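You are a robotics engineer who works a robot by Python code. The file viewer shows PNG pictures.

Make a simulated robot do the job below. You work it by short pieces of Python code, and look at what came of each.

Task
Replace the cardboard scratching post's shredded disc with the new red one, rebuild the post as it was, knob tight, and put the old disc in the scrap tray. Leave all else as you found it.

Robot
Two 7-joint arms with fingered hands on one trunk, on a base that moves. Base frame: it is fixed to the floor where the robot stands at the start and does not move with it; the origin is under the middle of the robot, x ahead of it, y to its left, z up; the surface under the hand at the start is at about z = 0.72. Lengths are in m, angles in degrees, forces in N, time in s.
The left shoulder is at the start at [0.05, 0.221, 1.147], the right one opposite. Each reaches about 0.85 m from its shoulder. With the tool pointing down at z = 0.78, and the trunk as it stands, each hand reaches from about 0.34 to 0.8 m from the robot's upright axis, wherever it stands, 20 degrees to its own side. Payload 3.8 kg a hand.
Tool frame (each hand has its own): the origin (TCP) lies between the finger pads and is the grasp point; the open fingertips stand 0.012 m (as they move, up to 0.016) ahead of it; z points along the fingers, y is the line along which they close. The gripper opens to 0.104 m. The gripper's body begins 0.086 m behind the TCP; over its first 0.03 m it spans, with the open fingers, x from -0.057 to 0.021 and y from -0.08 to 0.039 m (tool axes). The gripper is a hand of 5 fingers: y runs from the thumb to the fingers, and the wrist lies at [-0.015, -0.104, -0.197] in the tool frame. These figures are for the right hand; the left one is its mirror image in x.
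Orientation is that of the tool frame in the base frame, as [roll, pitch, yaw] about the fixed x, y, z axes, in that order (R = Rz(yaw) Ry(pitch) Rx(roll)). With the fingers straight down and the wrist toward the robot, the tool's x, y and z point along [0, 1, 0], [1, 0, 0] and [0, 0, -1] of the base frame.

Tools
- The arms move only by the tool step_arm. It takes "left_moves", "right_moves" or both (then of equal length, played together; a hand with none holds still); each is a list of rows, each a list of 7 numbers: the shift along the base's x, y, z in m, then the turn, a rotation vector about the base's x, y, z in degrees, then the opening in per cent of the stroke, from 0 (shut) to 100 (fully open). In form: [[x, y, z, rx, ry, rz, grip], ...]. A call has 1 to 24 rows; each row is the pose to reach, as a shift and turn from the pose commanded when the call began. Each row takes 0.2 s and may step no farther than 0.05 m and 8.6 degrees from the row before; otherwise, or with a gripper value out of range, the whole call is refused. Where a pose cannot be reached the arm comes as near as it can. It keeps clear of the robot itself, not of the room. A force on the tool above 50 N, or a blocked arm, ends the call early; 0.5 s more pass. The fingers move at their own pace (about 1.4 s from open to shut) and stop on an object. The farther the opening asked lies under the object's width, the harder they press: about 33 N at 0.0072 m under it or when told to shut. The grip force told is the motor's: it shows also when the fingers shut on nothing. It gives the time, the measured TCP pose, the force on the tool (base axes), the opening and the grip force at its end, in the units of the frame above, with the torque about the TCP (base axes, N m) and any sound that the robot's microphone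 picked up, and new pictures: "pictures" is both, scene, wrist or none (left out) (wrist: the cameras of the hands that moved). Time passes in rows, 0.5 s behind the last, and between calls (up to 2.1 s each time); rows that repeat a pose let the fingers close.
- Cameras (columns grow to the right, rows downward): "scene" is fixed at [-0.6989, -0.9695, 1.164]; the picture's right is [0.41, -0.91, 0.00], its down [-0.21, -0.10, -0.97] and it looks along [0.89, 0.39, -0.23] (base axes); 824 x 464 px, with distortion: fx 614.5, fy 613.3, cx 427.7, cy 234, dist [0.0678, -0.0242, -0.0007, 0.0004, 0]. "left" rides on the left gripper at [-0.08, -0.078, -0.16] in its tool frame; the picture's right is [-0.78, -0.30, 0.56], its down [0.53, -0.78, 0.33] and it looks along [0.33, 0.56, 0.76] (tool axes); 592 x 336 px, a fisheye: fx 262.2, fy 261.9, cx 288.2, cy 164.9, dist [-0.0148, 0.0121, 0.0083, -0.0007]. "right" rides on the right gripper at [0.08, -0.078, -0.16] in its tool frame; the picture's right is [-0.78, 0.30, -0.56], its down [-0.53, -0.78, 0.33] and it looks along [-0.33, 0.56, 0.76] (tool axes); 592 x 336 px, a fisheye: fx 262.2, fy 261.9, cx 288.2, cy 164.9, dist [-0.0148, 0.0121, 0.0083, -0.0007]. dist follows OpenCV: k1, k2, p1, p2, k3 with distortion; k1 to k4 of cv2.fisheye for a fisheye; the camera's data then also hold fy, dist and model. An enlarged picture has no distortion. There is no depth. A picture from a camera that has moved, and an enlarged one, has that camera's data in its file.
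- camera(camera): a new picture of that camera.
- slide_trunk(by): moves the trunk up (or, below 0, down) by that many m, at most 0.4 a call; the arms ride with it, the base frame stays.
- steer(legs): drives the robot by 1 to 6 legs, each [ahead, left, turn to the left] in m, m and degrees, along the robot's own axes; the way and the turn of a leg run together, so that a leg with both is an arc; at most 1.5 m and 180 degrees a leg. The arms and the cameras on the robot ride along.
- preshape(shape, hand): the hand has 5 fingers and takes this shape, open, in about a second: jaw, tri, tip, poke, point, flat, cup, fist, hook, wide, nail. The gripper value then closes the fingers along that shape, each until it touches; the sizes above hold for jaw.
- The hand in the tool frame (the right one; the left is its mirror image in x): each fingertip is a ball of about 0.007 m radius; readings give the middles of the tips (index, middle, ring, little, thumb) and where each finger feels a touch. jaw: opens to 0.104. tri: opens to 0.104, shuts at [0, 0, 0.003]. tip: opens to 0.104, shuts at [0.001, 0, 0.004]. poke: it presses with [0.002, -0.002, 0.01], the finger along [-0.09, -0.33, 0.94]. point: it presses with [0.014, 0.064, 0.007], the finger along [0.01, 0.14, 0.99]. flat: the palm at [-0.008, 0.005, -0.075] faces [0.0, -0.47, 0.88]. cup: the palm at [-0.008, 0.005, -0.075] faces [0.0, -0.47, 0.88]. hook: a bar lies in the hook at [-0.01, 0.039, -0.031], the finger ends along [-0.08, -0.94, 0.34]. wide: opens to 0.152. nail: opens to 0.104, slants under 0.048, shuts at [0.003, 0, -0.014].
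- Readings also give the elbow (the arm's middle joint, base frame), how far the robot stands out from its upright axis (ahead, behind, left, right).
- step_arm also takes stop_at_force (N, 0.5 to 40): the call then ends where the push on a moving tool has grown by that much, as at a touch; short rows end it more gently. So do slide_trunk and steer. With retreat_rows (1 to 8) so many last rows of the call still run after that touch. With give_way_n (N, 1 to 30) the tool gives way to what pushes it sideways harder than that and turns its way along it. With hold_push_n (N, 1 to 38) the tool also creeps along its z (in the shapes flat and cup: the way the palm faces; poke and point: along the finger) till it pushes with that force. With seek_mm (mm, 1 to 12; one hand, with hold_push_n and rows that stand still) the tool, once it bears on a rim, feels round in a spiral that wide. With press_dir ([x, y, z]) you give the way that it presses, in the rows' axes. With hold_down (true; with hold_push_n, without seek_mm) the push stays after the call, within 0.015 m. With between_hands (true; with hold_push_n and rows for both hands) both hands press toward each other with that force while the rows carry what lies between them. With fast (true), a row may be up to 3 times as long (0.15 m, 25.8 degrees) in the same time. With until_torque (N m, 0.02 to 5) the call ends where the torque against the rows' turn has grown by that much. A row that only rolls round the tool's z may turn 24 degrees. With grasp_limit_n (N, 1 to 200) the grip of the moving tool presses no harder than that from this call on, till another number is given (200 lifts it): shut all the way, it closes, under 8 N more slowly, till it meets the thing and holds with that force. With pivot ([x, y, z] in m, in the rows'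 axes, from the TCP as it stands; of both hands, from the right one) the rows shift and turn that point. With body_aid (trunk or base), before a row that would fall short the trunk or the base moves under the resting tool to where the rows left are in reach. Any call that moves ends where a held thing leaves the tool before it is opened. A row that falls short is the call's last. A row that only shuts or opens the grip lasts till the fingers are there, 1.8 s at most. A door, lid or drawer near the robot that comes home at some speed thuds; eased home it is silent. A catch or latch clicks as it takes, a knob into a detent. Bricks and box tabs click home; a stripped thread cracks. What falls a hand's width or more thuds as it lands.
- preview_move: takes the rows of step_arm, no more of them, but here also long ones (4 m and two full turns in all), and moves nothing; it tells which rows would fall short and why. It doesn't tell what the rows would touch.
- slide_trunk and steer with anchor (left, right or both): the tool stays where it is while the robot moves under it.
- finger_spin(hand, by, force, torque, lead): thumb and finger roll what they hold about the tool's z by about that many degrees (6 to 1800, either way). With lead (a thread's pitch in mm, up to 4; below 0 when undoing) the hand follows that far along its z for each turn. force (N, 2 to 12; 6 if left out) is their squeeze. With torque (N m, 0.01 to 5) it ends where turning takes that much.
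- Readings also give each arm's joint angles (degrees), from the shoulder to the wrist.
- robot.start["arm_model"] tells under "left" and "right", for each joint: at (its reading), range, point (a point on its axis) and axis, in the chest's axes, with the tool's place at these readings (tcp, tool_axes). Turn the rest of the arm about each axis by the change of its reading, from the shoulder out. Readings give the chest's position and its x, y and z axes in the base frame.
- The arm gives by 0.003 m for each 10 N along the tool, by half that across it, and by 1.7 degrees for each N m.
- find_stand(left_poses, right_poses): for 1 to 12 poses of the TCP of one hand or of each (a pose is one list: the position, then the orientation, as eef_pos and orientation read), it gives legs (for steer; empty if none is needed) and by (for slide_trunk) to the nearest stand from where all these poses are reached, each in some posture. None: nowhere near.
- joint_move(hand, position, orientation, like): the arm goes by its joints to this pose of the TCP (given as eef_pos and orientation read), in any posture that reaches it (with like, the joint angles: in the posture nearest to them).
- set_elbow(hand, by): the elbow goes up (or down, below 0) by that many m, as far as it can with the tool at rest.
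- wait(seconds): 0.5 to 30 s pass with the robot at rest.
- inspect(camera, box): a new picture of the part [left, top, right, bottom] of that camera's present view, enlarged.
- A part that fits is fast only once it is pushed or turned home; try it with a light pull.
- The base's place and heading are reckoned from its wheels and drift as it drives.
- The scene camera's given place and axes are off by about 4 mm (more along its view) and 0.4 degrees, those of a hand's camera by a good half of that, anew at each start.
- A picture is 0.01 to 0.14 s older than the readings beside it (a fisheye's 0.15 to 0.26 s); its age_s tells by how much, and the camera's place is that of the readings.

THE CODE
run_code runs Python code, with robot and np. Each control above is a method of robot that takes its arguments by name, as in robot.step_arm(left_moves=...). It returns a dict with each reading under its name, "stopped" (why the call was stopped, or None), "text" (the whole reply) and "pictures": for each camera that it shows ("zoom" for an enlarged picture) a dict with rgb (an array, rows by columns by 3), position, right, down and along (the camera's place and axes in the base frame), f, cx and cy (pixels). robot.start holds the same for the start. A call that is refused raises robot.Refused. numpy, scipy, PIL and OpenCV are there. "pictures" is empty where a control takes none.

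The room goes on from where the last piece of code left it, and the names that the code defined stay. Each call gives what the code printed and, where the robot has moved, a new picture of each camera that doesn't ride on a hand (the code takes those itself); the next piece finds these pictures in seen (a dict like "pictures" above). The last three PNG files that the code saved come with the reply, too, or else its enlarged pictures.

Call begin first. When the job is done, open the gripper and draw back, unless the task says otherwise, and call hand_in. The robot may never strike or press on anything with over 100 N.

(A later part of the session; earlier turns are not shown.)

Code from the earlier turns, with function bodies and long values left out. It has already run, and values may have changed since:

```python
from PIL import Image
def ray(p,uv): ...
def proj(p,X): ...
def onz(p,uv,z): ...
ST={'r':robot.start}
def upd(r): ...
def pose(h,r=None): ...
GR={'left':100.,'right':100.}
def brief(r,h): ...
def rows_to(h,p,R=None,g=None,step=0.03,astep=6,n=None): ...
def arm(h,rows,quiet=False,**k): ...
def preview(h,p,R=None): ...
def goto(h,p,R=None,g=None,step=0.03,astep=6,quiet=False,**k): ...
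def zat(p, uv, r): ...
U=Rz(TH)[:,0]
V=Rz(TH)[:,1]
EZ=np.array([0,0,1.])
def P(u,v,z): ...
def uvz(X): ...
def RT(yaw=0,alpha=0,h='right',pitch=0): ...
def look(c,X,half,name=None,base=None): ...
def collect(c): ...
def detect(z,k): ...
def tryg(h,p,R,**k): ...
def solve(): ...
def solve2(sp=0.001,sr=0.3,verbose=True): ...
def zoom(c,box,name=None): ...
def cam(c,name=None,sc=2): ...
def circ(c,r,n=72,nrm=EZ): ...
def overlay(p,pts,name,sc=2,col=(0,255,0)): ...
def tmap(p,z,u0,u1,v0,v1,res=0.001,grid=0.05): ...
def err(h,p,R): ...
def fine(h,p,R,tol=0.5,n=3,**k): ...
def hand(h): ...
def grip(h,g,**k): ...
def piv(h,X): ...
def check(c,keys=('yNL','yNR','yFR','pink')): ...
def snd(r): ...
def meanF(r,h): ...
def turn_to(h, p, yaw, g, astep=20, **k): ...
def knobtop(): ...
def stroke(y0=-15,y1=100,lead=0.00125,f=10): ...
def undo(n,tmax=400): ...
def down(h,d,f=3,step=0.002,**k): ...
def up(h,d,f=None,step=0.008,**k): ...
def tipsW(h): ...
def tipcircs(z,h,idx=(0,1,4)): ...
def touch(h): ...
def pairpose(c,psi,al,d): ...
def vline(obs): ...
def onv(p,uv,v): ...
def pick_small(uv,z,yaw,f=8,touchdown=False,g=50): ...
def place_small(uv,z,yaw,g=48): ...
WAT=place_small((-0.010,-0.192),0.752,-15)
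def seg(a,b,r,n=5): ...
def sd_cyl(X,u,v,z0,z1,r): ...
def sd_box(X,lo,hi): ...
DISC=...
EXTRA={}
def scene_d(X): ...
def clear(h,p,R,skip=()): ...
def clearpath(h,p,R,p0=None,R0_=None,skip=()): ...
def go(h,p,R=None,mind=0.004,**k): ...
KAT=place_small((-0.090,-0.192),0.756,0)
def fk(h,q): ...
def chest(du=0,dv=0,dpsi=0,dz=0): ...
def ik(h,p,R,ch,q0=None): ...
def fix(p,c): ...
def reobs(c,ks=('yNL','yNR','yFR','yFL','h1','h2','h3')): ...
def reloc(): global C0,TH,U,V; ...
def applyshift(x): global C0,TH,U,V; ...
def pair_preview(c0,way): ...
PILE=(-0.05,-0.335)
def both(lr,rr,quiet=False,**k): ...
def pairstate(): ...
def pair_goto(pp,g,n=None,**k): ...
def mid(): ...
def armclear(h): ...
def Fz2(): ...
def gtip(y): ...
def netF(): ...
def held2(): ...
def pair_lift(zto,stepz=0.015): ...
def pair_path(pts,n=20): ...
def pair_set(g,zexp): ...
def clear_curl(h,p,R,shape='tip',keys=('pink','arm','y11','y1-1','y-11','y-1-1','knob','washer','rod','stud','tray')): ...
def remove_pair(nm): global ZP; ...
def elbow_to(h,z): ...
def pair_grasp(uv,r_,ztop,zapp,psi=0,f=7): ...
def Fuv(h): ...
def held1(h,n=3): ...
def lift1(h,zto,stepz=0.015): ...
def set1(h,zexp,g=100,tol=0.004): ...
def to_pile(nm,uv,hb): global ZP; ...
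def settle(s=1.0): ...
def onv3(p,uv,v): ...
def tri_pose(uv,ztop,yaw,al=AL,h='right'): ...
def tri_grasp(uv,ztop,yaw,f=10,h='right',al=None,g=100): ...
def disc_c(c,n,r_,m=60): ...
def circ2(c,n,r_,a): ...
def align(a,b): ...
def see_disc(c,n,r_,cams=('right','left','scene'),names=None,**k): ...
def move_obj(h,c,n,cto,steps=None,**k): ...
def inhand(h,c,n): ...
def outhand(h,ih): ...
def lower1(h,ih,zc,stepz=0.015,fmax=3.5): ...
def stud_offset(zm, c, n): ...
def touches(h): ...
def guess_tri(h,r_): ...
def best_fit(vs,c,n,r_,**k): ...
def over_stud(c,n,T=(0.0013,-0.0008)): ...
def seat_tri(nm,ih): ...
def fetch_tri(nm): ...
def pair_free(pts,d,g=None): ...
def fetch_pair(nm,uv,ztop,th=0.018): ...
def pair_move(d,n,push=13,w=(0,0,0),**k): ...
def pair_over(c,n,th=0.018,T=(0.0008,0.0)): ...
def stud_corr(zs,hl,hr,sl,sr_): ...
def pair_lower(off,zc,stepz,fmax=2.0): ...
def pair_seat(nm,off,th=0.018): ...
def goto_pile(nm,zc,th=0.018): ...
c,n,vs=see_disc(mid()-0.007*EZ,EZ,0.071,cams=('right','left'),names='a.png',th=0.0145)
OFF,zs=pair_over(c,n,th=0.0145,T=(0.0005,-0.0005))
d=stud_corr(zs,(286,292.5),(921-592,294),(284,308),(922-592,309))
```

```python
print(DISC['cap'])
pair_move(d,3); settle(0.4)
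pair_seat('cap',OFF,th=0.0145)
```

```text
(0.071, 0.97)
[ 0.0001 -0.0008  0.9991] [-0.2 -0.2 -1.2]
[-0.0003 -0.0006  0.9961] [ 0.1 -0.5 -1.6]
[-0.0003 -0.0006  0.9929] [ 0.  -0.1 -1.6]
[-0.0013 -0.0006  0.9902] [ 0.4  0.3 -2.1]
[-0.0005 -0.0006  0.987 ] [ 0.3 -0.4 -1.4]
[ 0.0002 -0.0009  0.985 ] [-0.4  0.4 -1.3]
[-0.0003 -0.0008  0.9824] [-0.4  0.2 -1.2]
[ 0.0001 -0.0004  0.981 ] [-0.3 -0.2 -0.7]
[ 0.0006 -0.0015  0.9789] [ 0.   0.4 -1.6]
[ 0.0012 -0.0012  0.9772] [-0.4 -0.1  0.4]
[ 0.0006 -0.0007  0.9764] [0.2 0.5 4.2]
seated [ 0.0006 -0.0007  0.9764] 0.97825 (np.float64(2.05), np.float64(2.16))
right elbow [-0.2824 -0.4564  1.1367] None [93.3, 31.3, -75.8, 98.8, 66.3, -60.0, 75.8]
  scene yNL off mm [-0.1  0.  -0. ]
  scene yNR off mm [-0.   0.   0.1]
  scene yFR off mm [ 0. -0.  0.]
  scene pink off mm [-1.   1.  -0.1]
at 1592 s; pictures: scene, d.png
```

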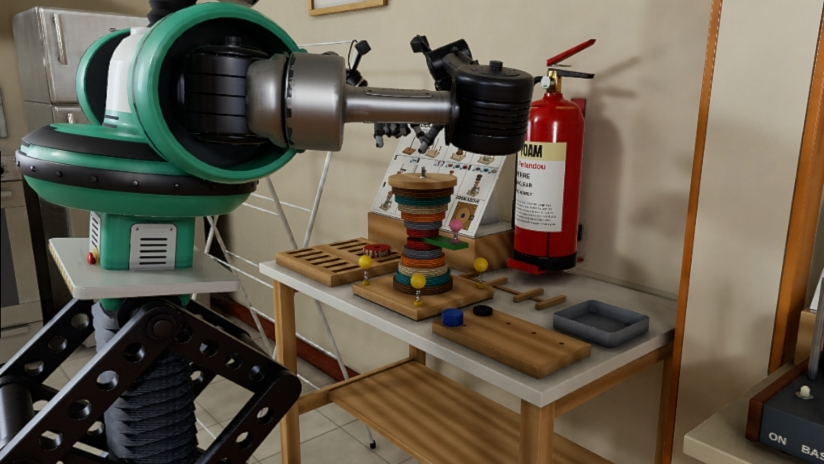

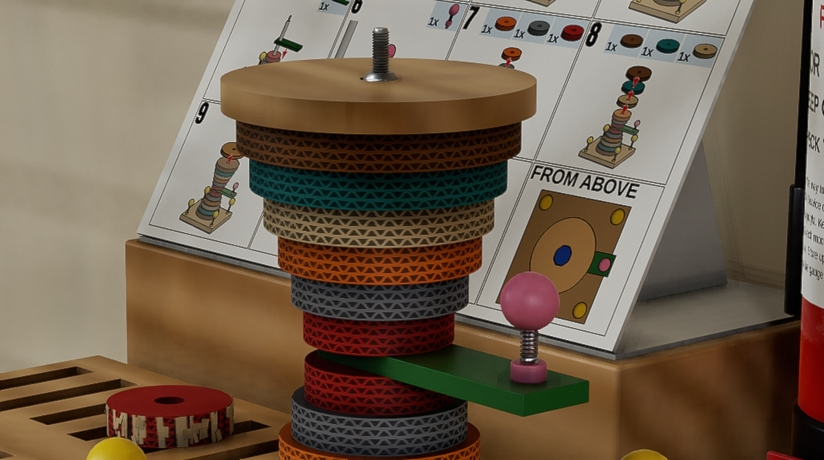

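```python
EXTRA.pop('pile',None)
print(EXTRA,WAT,KAT)
```

```text
{'knob': (np.float64(-0.09241988246518376), np.float64(-0.19214735872512922), 0.74, 0.765, 0.02), 'washer': (np.float64(-0.013350165132119975), np.float64(-0.1933590971444763), 0.74, 0.751, 0.019), 'old': (0.075, 0.266, 0.75, 0.769, 0.036)} [-0.0134 -0.1934  0.7529] [-0.0924 -0.1921  0.756 ]
at 1592 s; pictures: none, as the robot has not moved
```

```python
go('left',P(-0.02,0.16,1.06),RT(-10,25,'left',5))
go('left',P(-0.04,0.23,1.04),RT(-25,15,'left',10))
print(ST['r']['left_joint angles'])
go('right',P(-0.01,-0.19,1.05),RT(-8,15,'right'))
upd(robot.preshape(shape='tri',hand='right')); GR['right']=100
go('right',P(WAT[0],WAT[1],0.95),RT(-15),g=55); settle(0.8)
for zz in (0.87,0.80,0.753): print(zz,clear('right',P(WAT[0],WAT[1],zz),RT(-15),skip=('washer','board')),clear('right',P(WAT[0],WAT[1],zz),RT(0),skip=('washer','board')))
print(ST['r']['right_joint angles'],uvz(ST['r']['right_elbow']))
cam('right','a.png');
```

```text
[41.9, 98.6, -29.9, 108.7, 117.5, -46.2, -6.2]
0.87 (0.0448, 'cap', 'camera') (0.0673, 'cap', 'camera')
0.8 (0.0186, 'cap', 'camera') (0.048, 'arm', 'palm')
0.753 (0.0317, 'teal', 'camera') (0.0387, 'knob', 'thumbbase')
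[95.7, 33.4, -88.7, 102.5, 52.1, -83.3, 80.3] [-0.2892 -0.4661  1.1469]
at 1603 s; pictures: scene, a.png
```

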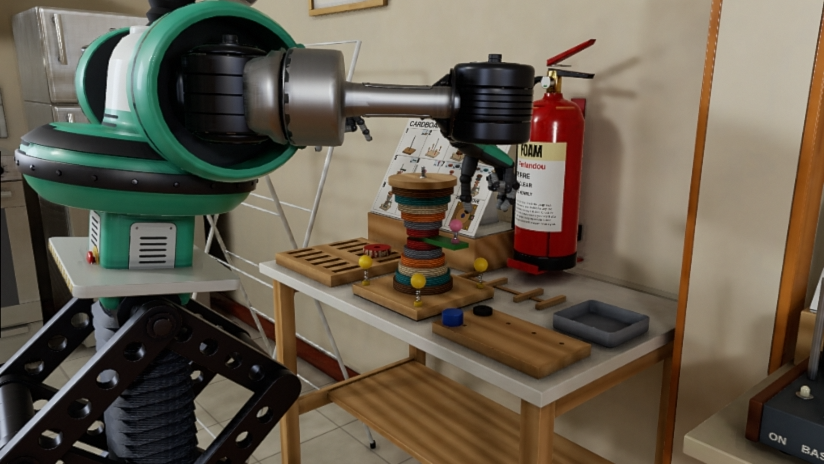

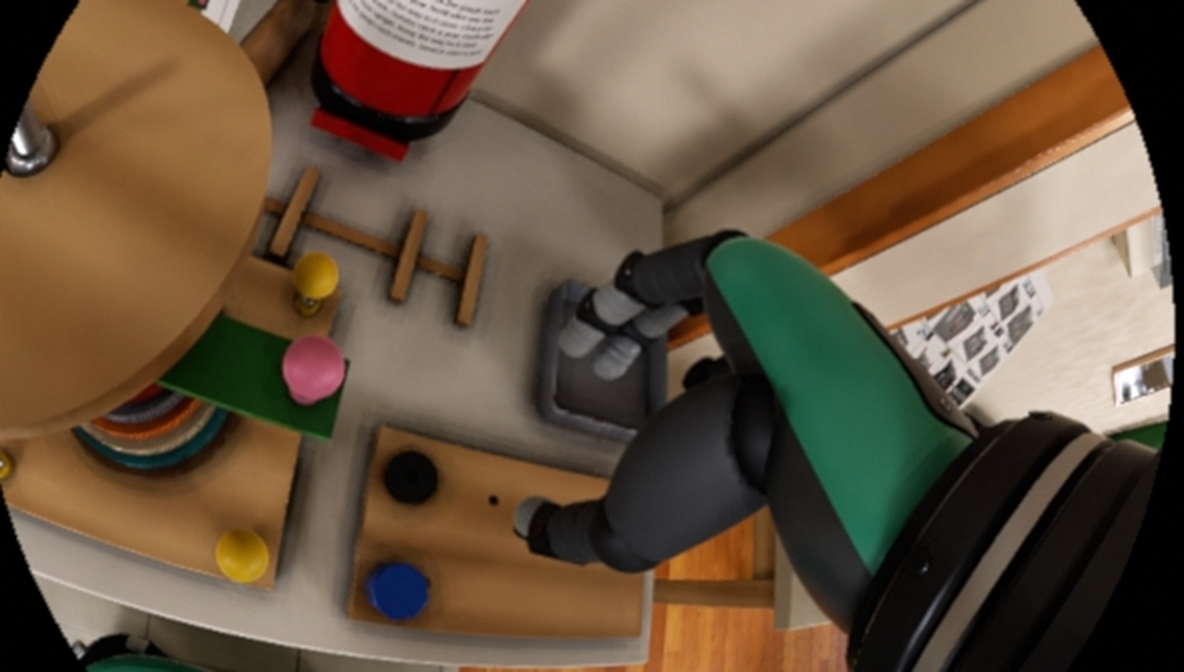

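```python
go('right',P(WAT[0],WAT[1],0.88),RT(0),g=55); go('right',P(WAT[0],WAT[1],0.79),RT(0),g=55); settle(0.8)
z=look('right',P(WAT[0],WAT[1],0.75),45,'a.png')
print(proj(z,P(WAT[0],WAT[1],0.7505)))
```

```text
[312.1779 276.916 ]
at 1608 s; pictures: scene, a.png
```

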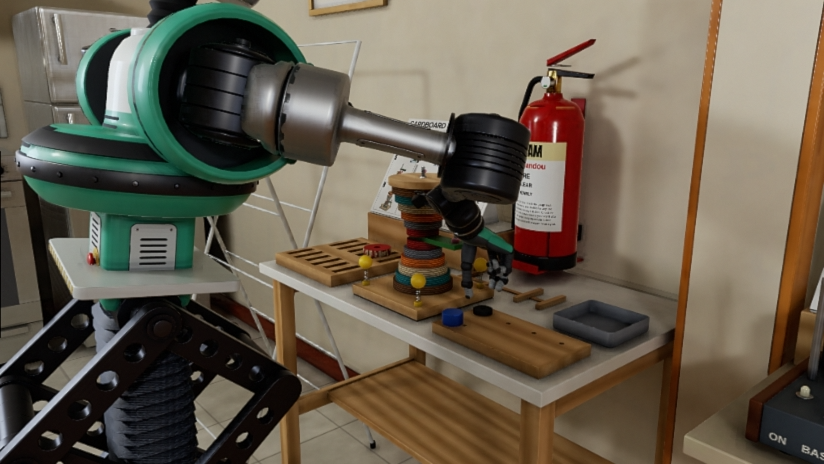

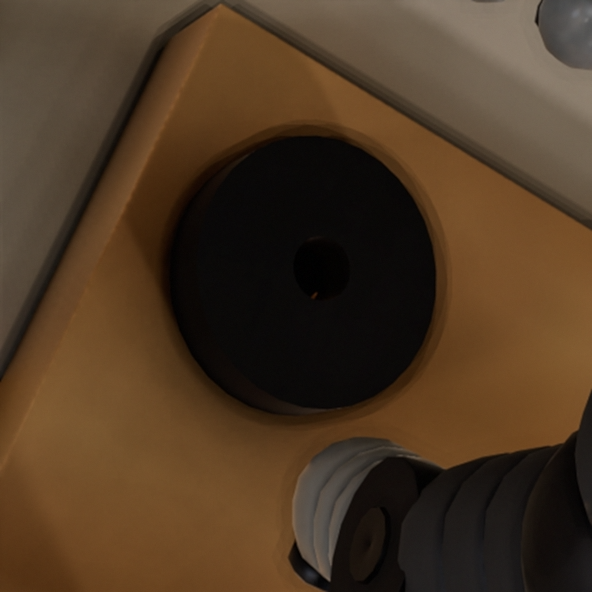

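```python
W0=uvz(onz(z,(321,269),0.7505)); print(W0)
EXTRA.pop('washer',None)
R=RT(0); uvw=(0.5*(W0[0]+WAT[0]),0.5*(W0[1]+WAT[1]))
go('right',P(*uvw,0.775),R,g=52); fine('right',P(*uvw,0.775),R,tol=1.0,n=2)
r=down('right',0.03,f=2.5,quiet=True); settle(0.5); hand('right'); up('right',0.001,quiet=True)
settle(0.5); grip('right',0,grasp_limit_n=8,quiet=True); settle(1.0); hand('right')
up('right',0.03,quiet=True,step=0.006); settle(0.8); print(ST['r']['right_grip_width'],touch('right'))
z=look('right',pose('right')[0]-0.006*EZ,45,'a.png')
```

```text
[-0.0117 -0.1942  0.7505]
fine err [ 0.2  1.5 -0.6] [ 0.13  0.05 -0.13]
right t 1618.2 stop: stopped in row 14 (right hand): the force on the tool changed by as much as was asked; the commanded pose now lies on the row's line, as far along as the tool got p [0.3776, -0.6066, 0.7521] o [180.0, 0.1, 65.7] F [0.6, 0.1, 0.8] T [0.02, 0.05, 0.0] w 0.0541 ff 0.0
    right_touch: [-, -, -, -, [0.0033, -0.0395, 0.0122]] | right joints allow a turn about the tool's z of: [110.0, -40.0] | stopped in row 14 (right hand): the force on the tool changed by as much as was asked; the commanded pose now lies on the row's line, as far along as the tool got
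right tcp [-0.0129 -0.194   0.7521] w 0.0541 ff 0.0
 tips uvz [[0.0214, -0.1849, 0.7486], [0.0214, -0.2024, 0.7474], [-0.02, -0.219, 0.8066], [-0.0212, -0.2297, 0.813], [-0.049, -0.194, 0.7488]]
  ['right_touch: [-, -, -, -, [0.0038, -0.0394, 0.0118]]']
right tcp [-0.0125 -0.1946  0.7535] w 0.0293 ff 8.4
 tips uvz [[0.0081, -0.1855, 0.7501], [0.0081, -0.2032, 0.7495], [-0.018, -0.2195, 0.8177], [-0.019, -0.2304, 0.8243], [-0.0378, -0.195, 0.7506]]
  ['right_touch: [[0.0075, 0.0165, 0.0043], [-0.0069, 0.0154, 0.0046], -, -, [0.0, -0.0208, 0.0039]]']
0.0291 right_touch: [[0.0066, 0.0155, 0.0048], [-0.0072, 0.0166, 0.005], -, -, [-0.0003, -0.0207, 0.0055]]
at 1626 s; pictures: scene, a.png
```

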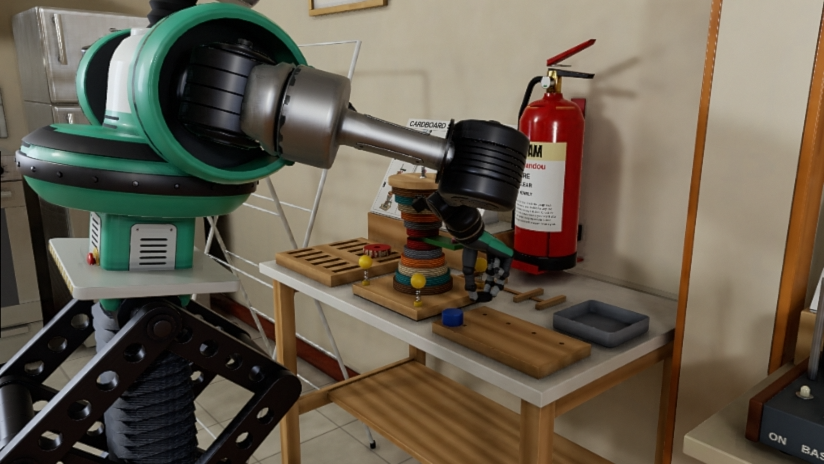

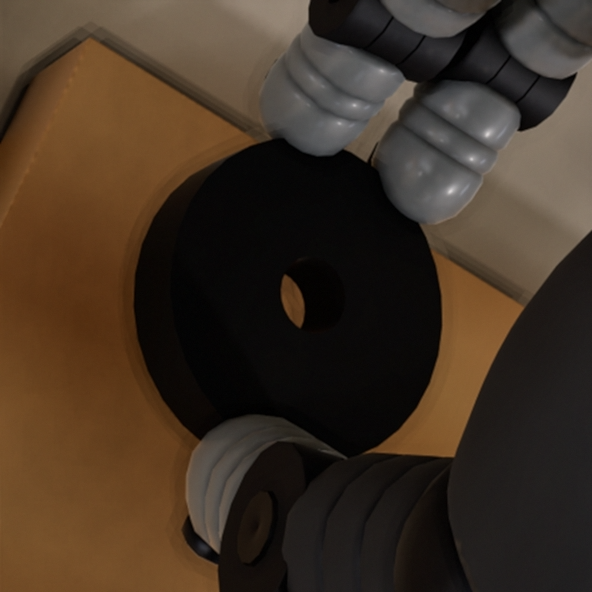

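```python
go('right',P(-0.013,-0.20,0.90),RT(0)); go('right',P(-0.013,-0.20,1.05),RT(10)); 
go('right',P(0.002,0,1.05),RT(40)); settle(0.5); print(touch('right'),ST['r']['right_joint angles'],uvz(ST['r']['right_elbow']))
print([l for l in ST['r']['text'].split('\n') if 'allow' in l])
go('right',P(0.002,0.001,1.03),RT(40)); settle(0.8)
zs_=zoom('scene',[395,140,451,190],'a.png')
cl=cam('left','b.png'); print(uvz(np.array(cl['position'])))
zr=look('right',pose('right')[0]-0.008*EZ,45,'c.png')
```

```text
right t 1630.8 stop: stopped in row 6 (right hand): the held thing left the tool; the commanded pose is now the measured one p [0.3766, -0.6109, 0.9996] o [179.9, -0.2, 72.2] F [-0.2, -0.5, -0.1] T [0.02, 0.02, 0.01] w 0.0144 ff 0.0
    right joints allow a turn about the tool's z of: [140.0, -130.0] | heard: thud | stopped in row 6 (right hand): the held thing left the tool; the commanded pose is now the measured one
Traceback (most recent call last):
  File "code108", line 1, in <module>
    go('right',P(-0.013,-0.20,0.90),RT(0)); go('right',P(-0.013,-0.20,1.05),RT(10));
                                            ~~^^^^^^^^^^^^^^^^^^^^^^^^^^^^^^^^^^^^^
  File "code38", line 49, in go
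    if r['stopped']: raise RuntimeError('stopped '+str(r['stopped']))
                     ^^^^^^^^^^^^^^^^^^^^^^^^^^^^^^^^^^^^^^^^^^^^^^^^
RuntimeError: stopped stopped in row 6 (right hand): the held thing left the tool; the commanded pose is now the measured one
at 1631 s; pictures: scene
```

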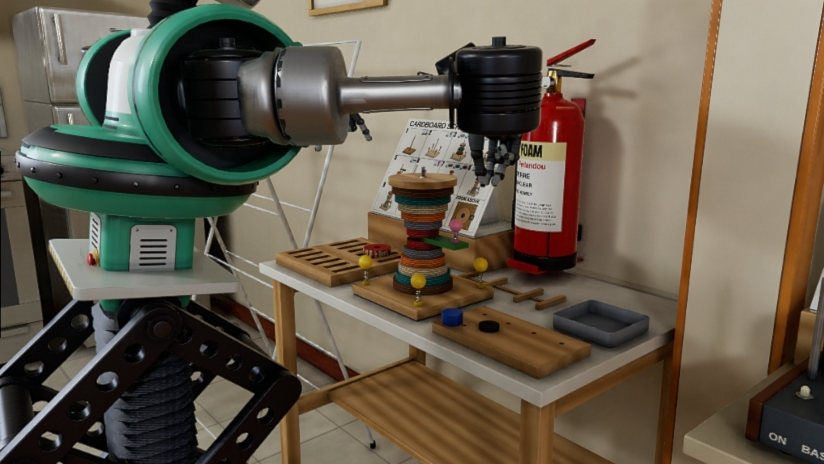

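```python
check('scene')
zs_=zoom('scene',[430,290,520,345],'a.png')
Wn=uvz(onz(cam('scene'),(489,324.5),0.7505)); print(Wn)
grip('right',55,quiet=True)
go('right',P(Wn[0],Wn[1],0.90),RT(0)); go('right',P(Wn[0],Wn[1],0.80),RT(0)); settle(0.8)
z=look('right',P(Wn[0],Wn[1],0.75),45,'b.png'); print(proj(z,P(Wn[0],Wn[1],0.7505)))
```

```text
scene yNL off mm [-0.1  0.1  0. ]
  scene yNR off mm [-0.   0.1  0.1]
  scene yFR off mm [0. 0. 0.]
  scene pink off mm [-1.   1.  -0.1]
[-0.0623 -0.2569  0.7505]
[315.826 276.258]
at 1641 s; pictures: scene, a.png, b.png
```

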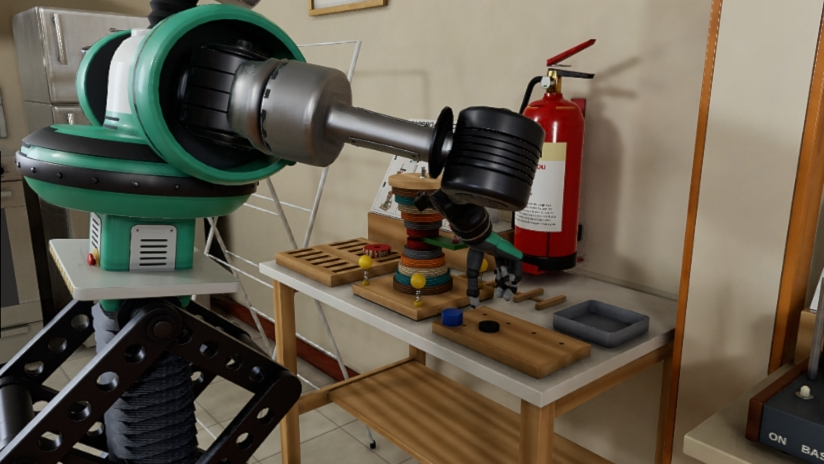

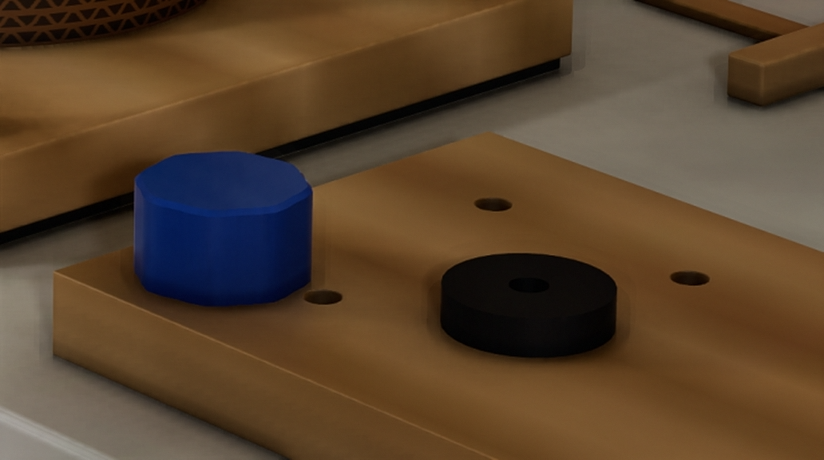

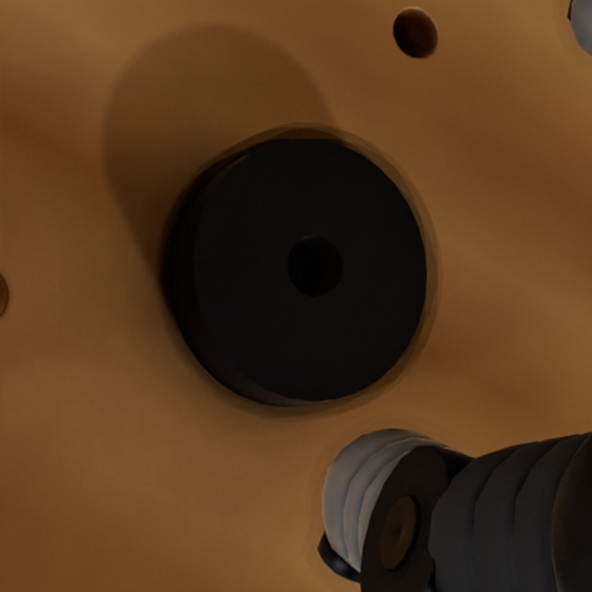

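```python
W0=uvz(onz(z,(315,266),0.7505)); print(W0)
R=RT(0); uvw=(W0[0]+0.001,W0[1]+0.0005)
go('right',P(*uvw,0.77),R,g=46); fine('right',P(*uvw,0.77),R,tol=1.0,n=2)
r=down('right',0.025,f=2.5,quiet=True); settle(0.5); hand('right')
r=arm('right',[[0,0,0,0,0,0,0]]*12,hold_push_n=3,grasp_limit_n=5); settle(0.6); hand('right'); print(Fuv('right'))
up('right',0.012,quiet=True,step=0.004)
for i in range(4):
    settle(2.0); print(ST['r']['right_grip_width'],ST['r']['right_finger_force'],touch('right'))
hand('right')
z=look('right',pose('right')[0]-0.006*EZ,45,'a.png'); zs_=zoom('scene',[460,295,520,340],'b.png')
```

```text
[-0.061  -0.2562  0.7505]
fine err [0.4 0.1 0.6] [-0.13 -0.05  0.07]
right t 1649.2 stop: stopped in row 13 (right hand): the force on the tool changed by as much as was asked; the commanded pose now lies on the row's line, as far along as the tool got p [0.3091, -0.6421, 0.7531] o [-179.9, -0.1, 65.5] F [-0.2, 0.4, 0.5] T [0.02, 0.03, 0.02] w 0.0483 ff 0.1
    right_touch: [-, -, -, -, [0.0037, -0.0366, 0.0129]] | right joints allow a turn about the tool's z of: [130.0, -40.0] | stopped in row 13 (right hand): the force on the tool changed by as much as was asked; the commanded pose now lies on the row's line, as far along as the tool got
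right tcp [-0.06   -0.2547  0.7506] w 0.0482 ff 0.1
 tips uvz [[-0.0291, -0.2459, 0.7469], [-0.0288, -0.2633, 0.7463], [-0.0669, -0.2796, 0.8056], [-0.0683, -0.2907, 0.8128], [-0.0924, -0.255, 0.7476]]
  ['right_touch: [-, -, -, -, [0.004, -0.0361, 0.0126]]']
right t 1653.2 stop: None p [0.3098, -0.6423, 0.7507] o [180.0, 0.0, 65.5] F [0.0, -0.2, 3.3] T [-0.03, 0.0, 0.03] w 0.0302 ff 5.0
    left_mean force: [-0.07, 0.25, -0.11] | right_mean force: [-0.14, 0.01, 3.01] | right_touch: [[0.0072, 0.0153, 0.0041], [-0.0089, 0.0187, 0.007], -, -, [0.0001, -0.0211, 0.0042]] | right joints allow a turn about the tool's z of: [130.0, -40.0]
right tcp [-0.0598 -0.2544  0.7507] w 0.0302 ff 5.4
 tips uvz [[-0.0395, -0.2458, 0.7465], [-0.0388, -0.2629, 0.7471], [-0.0657, -0.2786, 0.8149], [-0.0661, -0.2909, 0.8196], [-0.0858, -0.2546, 0.7476]]
  ['right_touch: [[0.0072, 0.0146, 0.0041], [-0.0086, 0.0185, 0.0073], -, -, [-0.0001, -0.0215, 0.0046]]']
[-0.0016  0.0761  3.25  ]
0.0302 5.2 right_touch: [[0.0063, 0.0151, 0.0042], [-0.0067, 0.0155, 0.0035], -, -, [-0.0014, -0.0214, 0.0027]]
0.0302 4.5 right_touch: [[0.0055, 0.0145, 0.0044], [-0.006, 0.0158, 0.0037], -, -, [-0.0013, -0.0202, 0.0027]]
0.0302 4.8 right_touch: [[0.0061, 0.0156, 0.0046], [-0.0072, 0.0159, 0.0042], -, -, [-0.0009, -0.0213, 0.003]]
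0.0302 5.5 right_touch: [[0.006, 0.0143, 0.0043], [-0.0065, 0.0159, 0.0041], -, -, [-0.0014, -0.0209, 0.0029]]
right tcp [-0.06   -0.2534  0.7616] w 0.0302 ff 5.5
 tips uvz [[-0.0397, -0.2448, 0.7574], [-0.0394, -0.2619, 0.7574], [-0.0648, -0.2784, 0.8259], [-0.0664, -0.2899, 0.8305], [-0.0863, -0.254, 0.7584]]
  ['right_touch: [[0.006, 0.0143, 0.0043], [-0.0065, 0.0159, 0.0041], -, -, [-0.0014, -0.0209, 0.0029]]']
at 1664 s; pictures: scene, a.png, b.png
```

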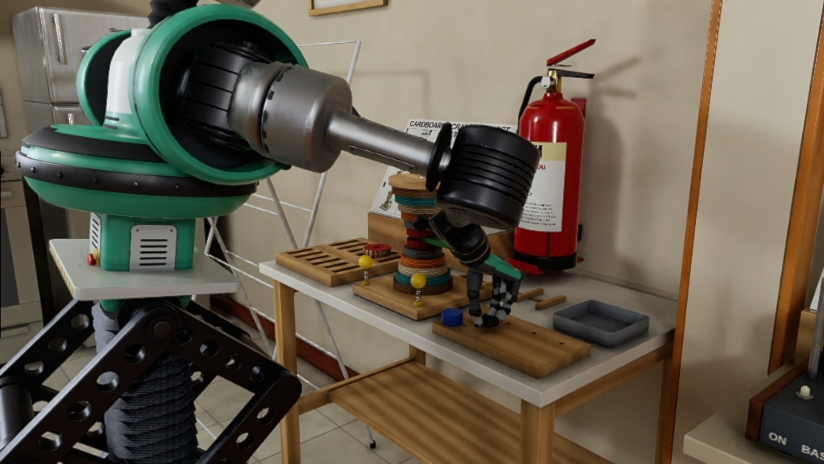

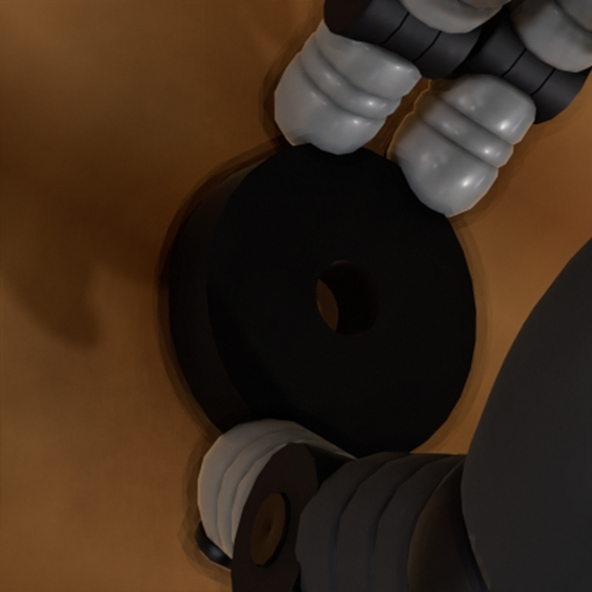

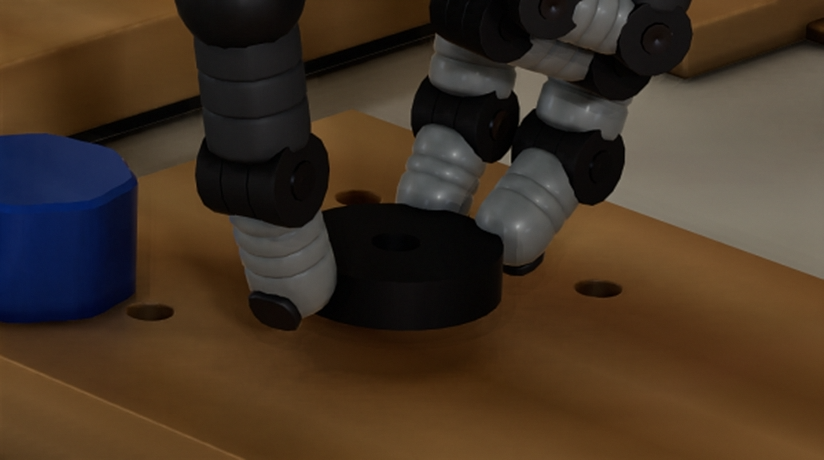

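```python
BOXW=None
b=cam('right'); uv=proj(b,pose('right')[0]-0.006*EZ); BOXW=[uv[0]-45,uv[1]-45,uv[0]+45,uv[1]+45]
zA=zoom('right',BOXW)
rows=[]
for k in range(4): rows+=[[0,0,0.02,0,0,0,0],[0,0,0.03,0,0,2,0],[0,0,0.015,0,0,0,0],[0,0,0.002,0,0,0,0]]
arm('right',rows,quiet=True); settle(3.0); print(ST['r']['right_grip_width'],touch('right'))
zB=zoom('right',BOXW)
g=lambda im:(np.clip((im/255.)**0.5,0,1)*255).astype(np.uint8)
Image.fromarray(np.hstack([g(zA['rgb']),g(zB['rgb'])])).save('a.png')
```

```text
0.0305 right_touch: [[0.007, 0.0151, 0.0037], [-0.0072, 0.0157, 0.004], -, -, [0.0001, -0.0206, 0.0034]]
at 1674 s; pictures: scene, a.png
```

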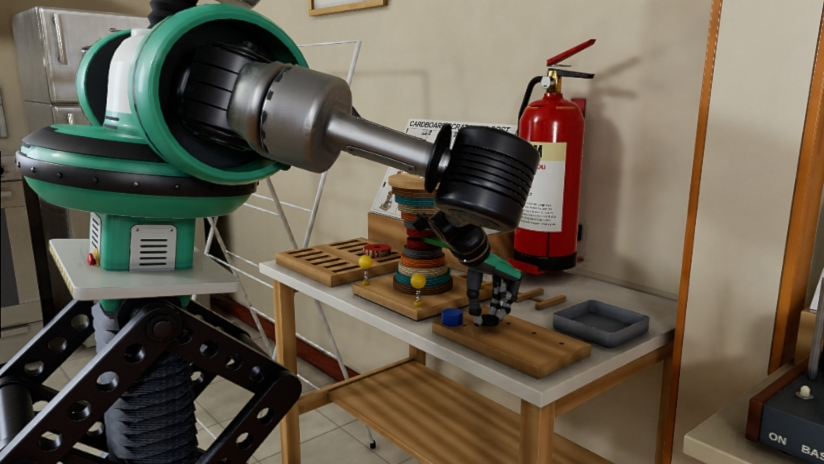

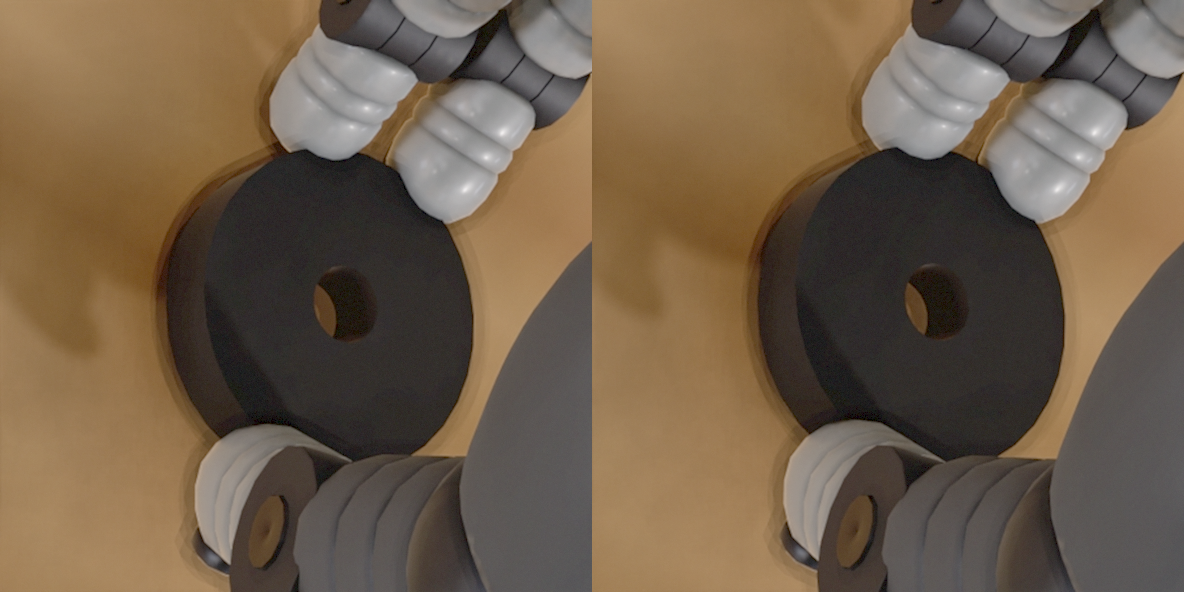

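```python
for p_,R_ in ((P(-0.05,-0.25,0.83),RT(0)),(P(-0.04,-0.24,0.93),RT(5)),(P(-0.03,-0.23,1.045),RT(15))):
    go('right',p_,R_,step=0.012,astep=3); settle(0.5); print(ST['r']['right_grip_width'],touch('right'))
zB=zoom('right',BOXW); Image.fromarray(np.hstack([g(zA['rgb']),g(zB['rgb'])])).save('a.png')
```

```text
0.0295 right_touch: [[0.0071, 0.0145, 0.0029], [-0.0065, 0.0166, 0.004], -, -, [-0.0004, -0.0206, 0.0031]]
0.0295 right_touch: [[0.0069, 0.0154, 0.0041], [-0.0069, 0.0155, 0.0043], -, -, [-0.001, -0.0204, 0.0028]]
0.0295 right_touch: [[0.0068, 0.0154, 0.003], [-0.0076, 0.0161, 0.0037], -, -, [-0.0011, -0.021, 0.0026]]
at 1685 s; pictures: scene, a.png
```

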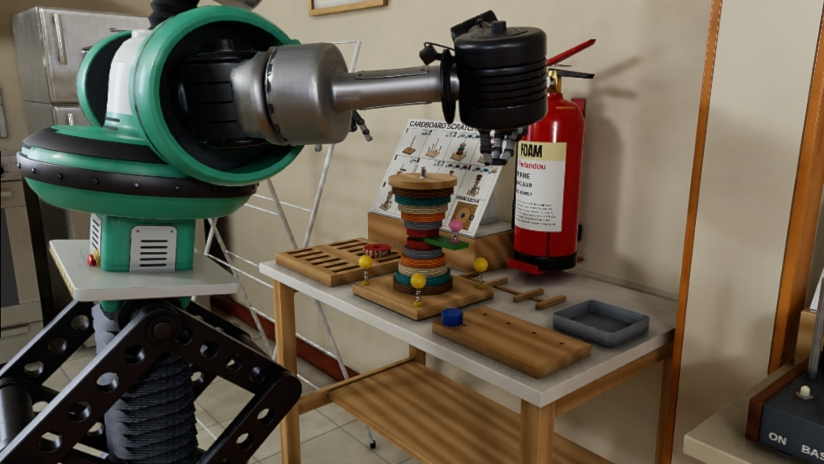

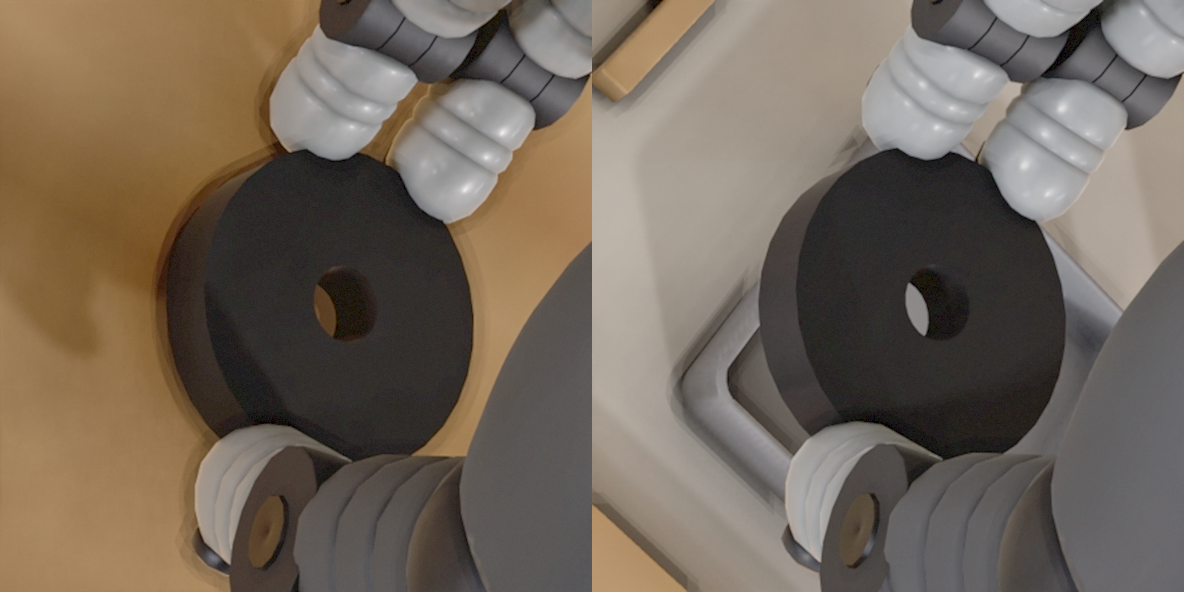

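```python
go('right',P(0.002,0,1.045),RT(45),step=0.012,astep=3); settle(0.5); print(touch('right'),ST['r']['right_joint angles'],uvz(ST['r']['right_elbow']))
print([l for l in ST['r']['text'].split('\n') if 'allow' in l])
go('right',P(0.002,0.001,1.028),RT(45),step=0.006); settle(0.8)
zs_=zoom('scene',[395,140,451,190],'a.png')
cl=cam('left','b.png'); print(uvz(np.array(cl['position'])), uvz(np.array(seen['scene']['position'])))
zr=zoom('right',BOXW,'c.png')
```

```text
right_touch: [[0.0073, 0.0143, 0.0034], [-0.007, 0.0165, 0.0039], -, -, [0.0001, -0.021, 0.0031]] [101.6, 10.0, -80.1, 75.9, 80.6, -65.4, 17.3] [-0.2473 -0.3541  1.175 ]
[]
[-0.1543  0.2407  1.2033] [-0.8428 -0.9695  1.164 ]
at 1696 s; pictures: scene, a.png, b.png, c.png
```

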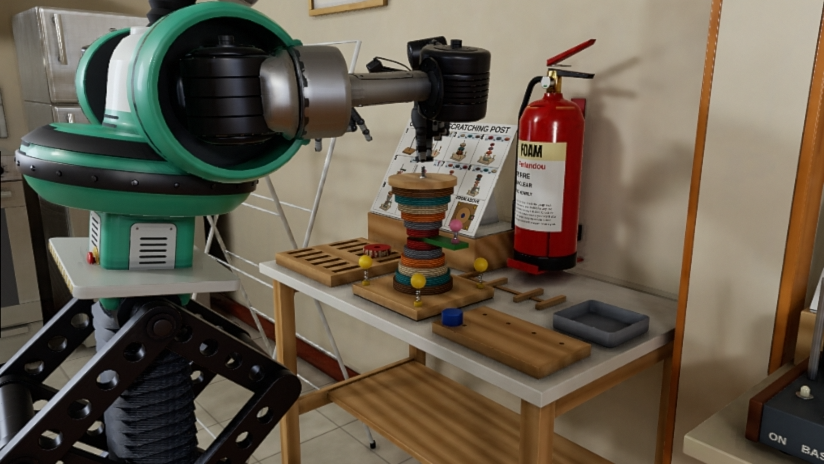

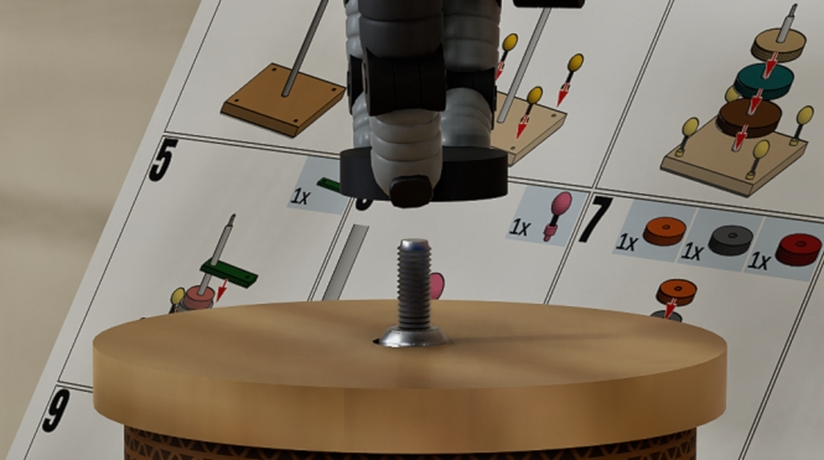

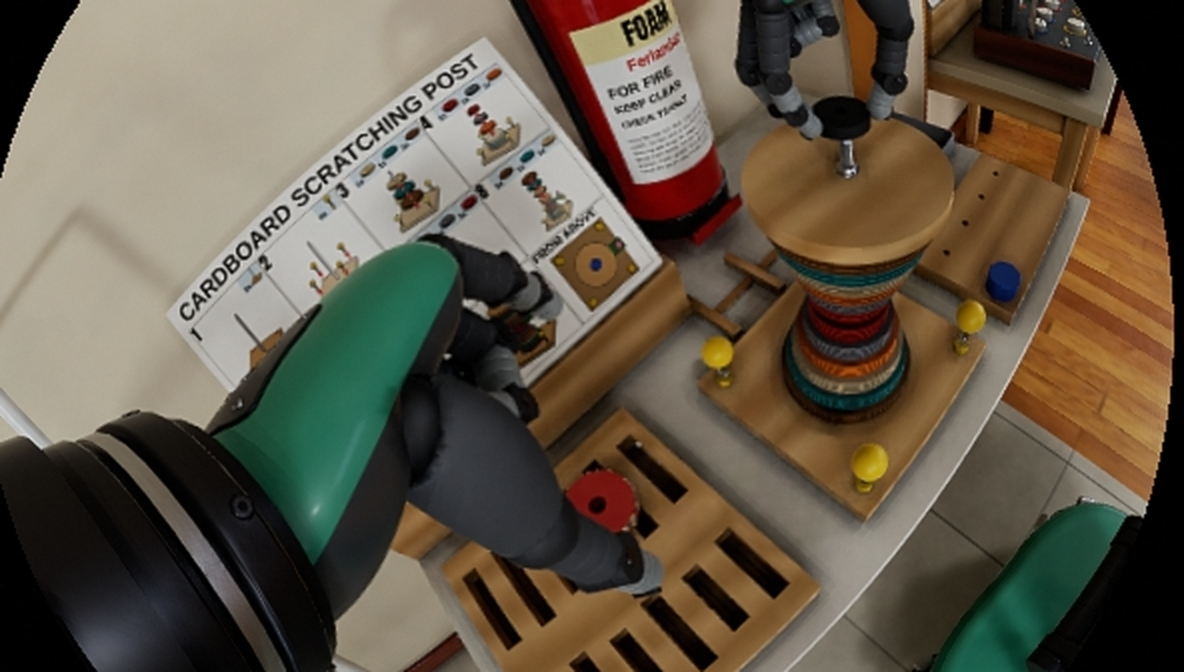

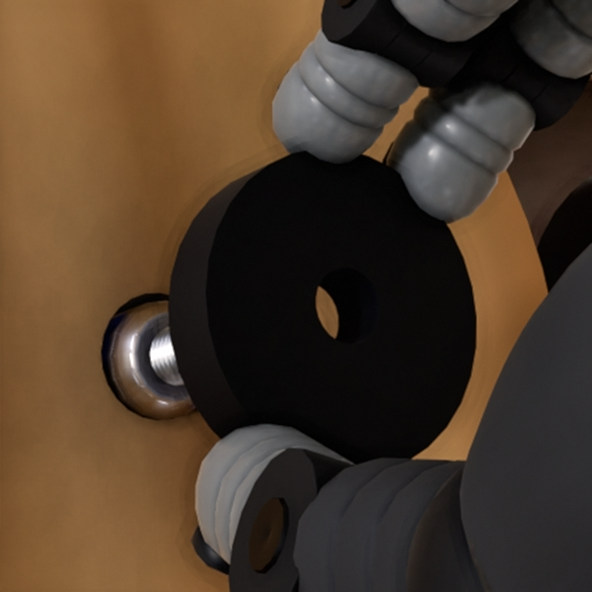

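```python
uv=proj(cl,P(0,0,1.01)); BOXL=[uv[0]-28,uv[1]-28,uv[0]+28,uv[1]+28]
zl=zoom('left',BOXL); Image.fromarray(g(zl['rgb'])).save('a.png')
print(proj(zl,P(0,0,1.0075)),proj(zl,P(0,0,0.987)), proj(zs_,P(0,0,1.0075)),proj(zs_,P(0,0,1.025)))
```

```text
[268.9517 342.3414] [263.3401 447.3138] [414.0573 240.9928] [414.5804 163.6156]
at 1698 s; pictures: a.png
```

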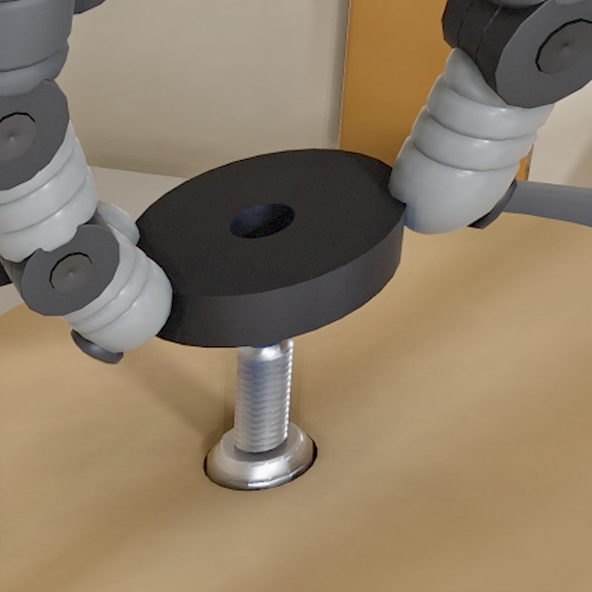

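```python
def vert_line(obs):
    # xy of a vertical line seen in several views: obs = [(pic,uv),...]
    A=[];b=[]
    for p,uv in obs:
        d=np.array(ray(p,uv)).ravel(); nn=np.array([-d[1],d[0]]); nn/=np.linalg.norm(nn); A.append(nn); b.append(nn@np.array(p['position'])[:2])
    x=np.linalg.lstsq(np.array(A),np.array(b),rcond=None)[0]; return np.array([x[0],x[1],1.0])
Wc=vert_line([(zs_,(424,174)),(zl,(262.5,220.5))]); Sc=vert_line([(zs_,(414.2,260)),(zl,(263,400))])
print(uvz(Wc),uvz(Sc),uvz(pose('right')[0])); d=Sc-Wc; print(d@U,d@V)
p0,R0=pose('right'); TGT=p0+d
go('right',TGT-0.006*EZ,RT(45),step=0.002); settle(0.8); print(err('right',TGT-0.006*EZ,RT(45)))
zs_=zoom('scene',[403,148,443,182],'a.png'); zl=zoom('left',BOXL); Image.fromarray(g(zl['rgb'])).save('b.png')
```

```text
[ 0.0024 -0.0005  1.    ] [0.0004 0.0002 1.    ] [0.0015 0.0009 1.028 ]
-0.0020869088716863804 0.0007736400536524822
(array([-0.5802,  0.7674,  0.6   ]), array([ 0.0936,  0.0352, -0.0263]))
at 1703 s; pictures: scene, a.png, b.png
```

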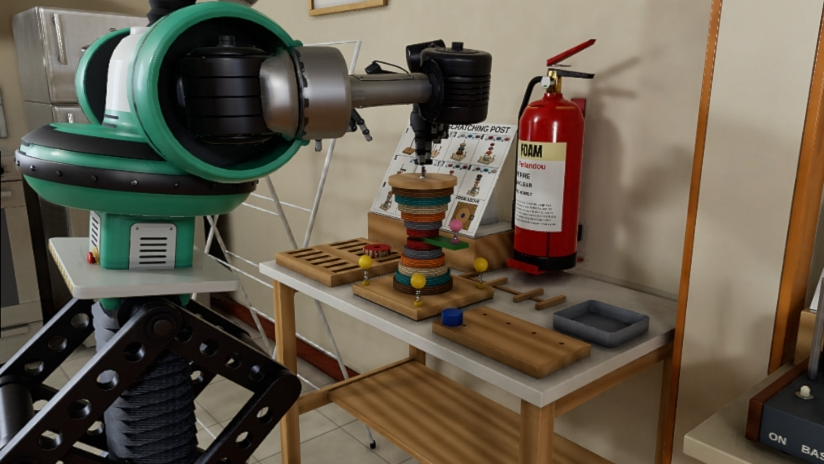

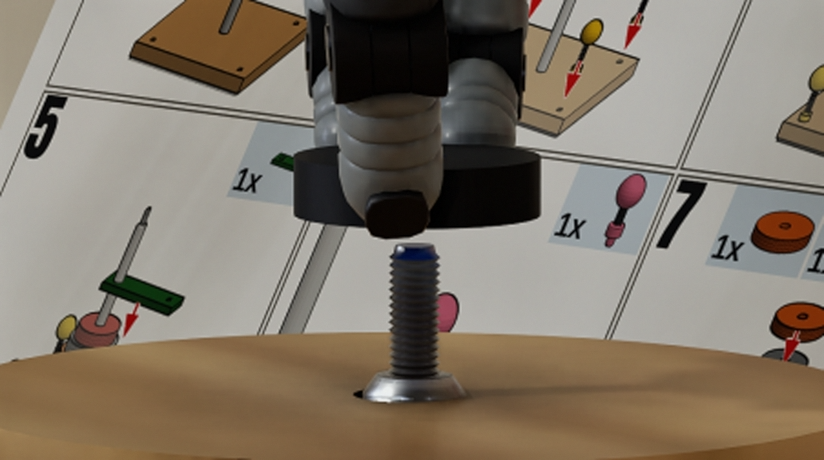

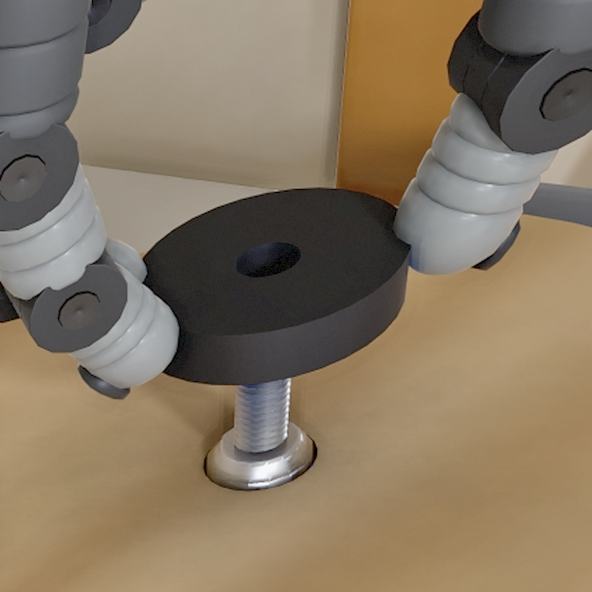

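```python
Wc=vert_line([(zs_,(417.5,186)),(zl,(268.5,259.5))]); Sc=vert_line([(zs_,(414.5,270)),(zl,(263,400))]); d=Sc-Wc; print(d@U,d@V)
TG=pose('right')[0]+d
def step_down(h,TG,z,f=1.0,gain=0.7,n=2):
    p=pose(h)[0]; e=TG-p; e[2]=0; dz=z-p[2]
    r=arm(h,[list(e*gain*(i+1)/n+EZ*dz*(i+1)/n)+[0,0,0,GR[h]] for i in range(n)],quiet=True,stop_at_force=f); settle(0.6)
    print(np.round((pose(h)[0]-TG)[:2]*1000,1),round(pose(h)[0][2],4),np.round(Fuv(h),1),touch(h)); return r
for zz in (1.019,1.0165,1.014,1.011):
    r=step_down('right',TG,zz,f=1.5)
    if r['stopped'] or Fuv('right')[2]>1.0: break
zs_=zoom('scene',[403,148,443,182],'a.png'); zl=zoom('left',BOXL); Image.fromarray(g(zl['rgb'])).save('b.png')
```

```text
-0.0003811910601004453 0.00013074285823718853
[-0.   0.4] 1.0202 [ 0.2 -0.2 -0.3] right_touch: [[0.0074, 0.014, 0.0033], [-0.0076, 0.0163, 0.0049], -, -, [-0.0007, -0.0211, 0.0027]]
[0.1 0. ] 1.0169 [ 0.4  0.  -0.3] right_touch: [[0.0064, 0.0139, 0.0029], [-0.0069, 0.0162, 0.0045], -, -, [-0.0009, -0.0209, 0.0026]]
[-1.   0.1] 1.0138 [ 0.1  0.3 -0.4] right_touch: [[0.0073, 0.0144, 0.0045], [-0.0073, 0.0155, 0.0036], -, -, [-0.0014, -0.02, 0.003]]
[-0.1  1. ] 1.0113 [-0.2  0.1 -0. ] right_touch: [[0.0063, 0.0139, 0.0044], [-0.0071, 0.0165, 0.0038], -, -, [-0.0013, -0.0217, 0.0027]]
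at 1712 s; pictures: scene, a.png, b.png
```

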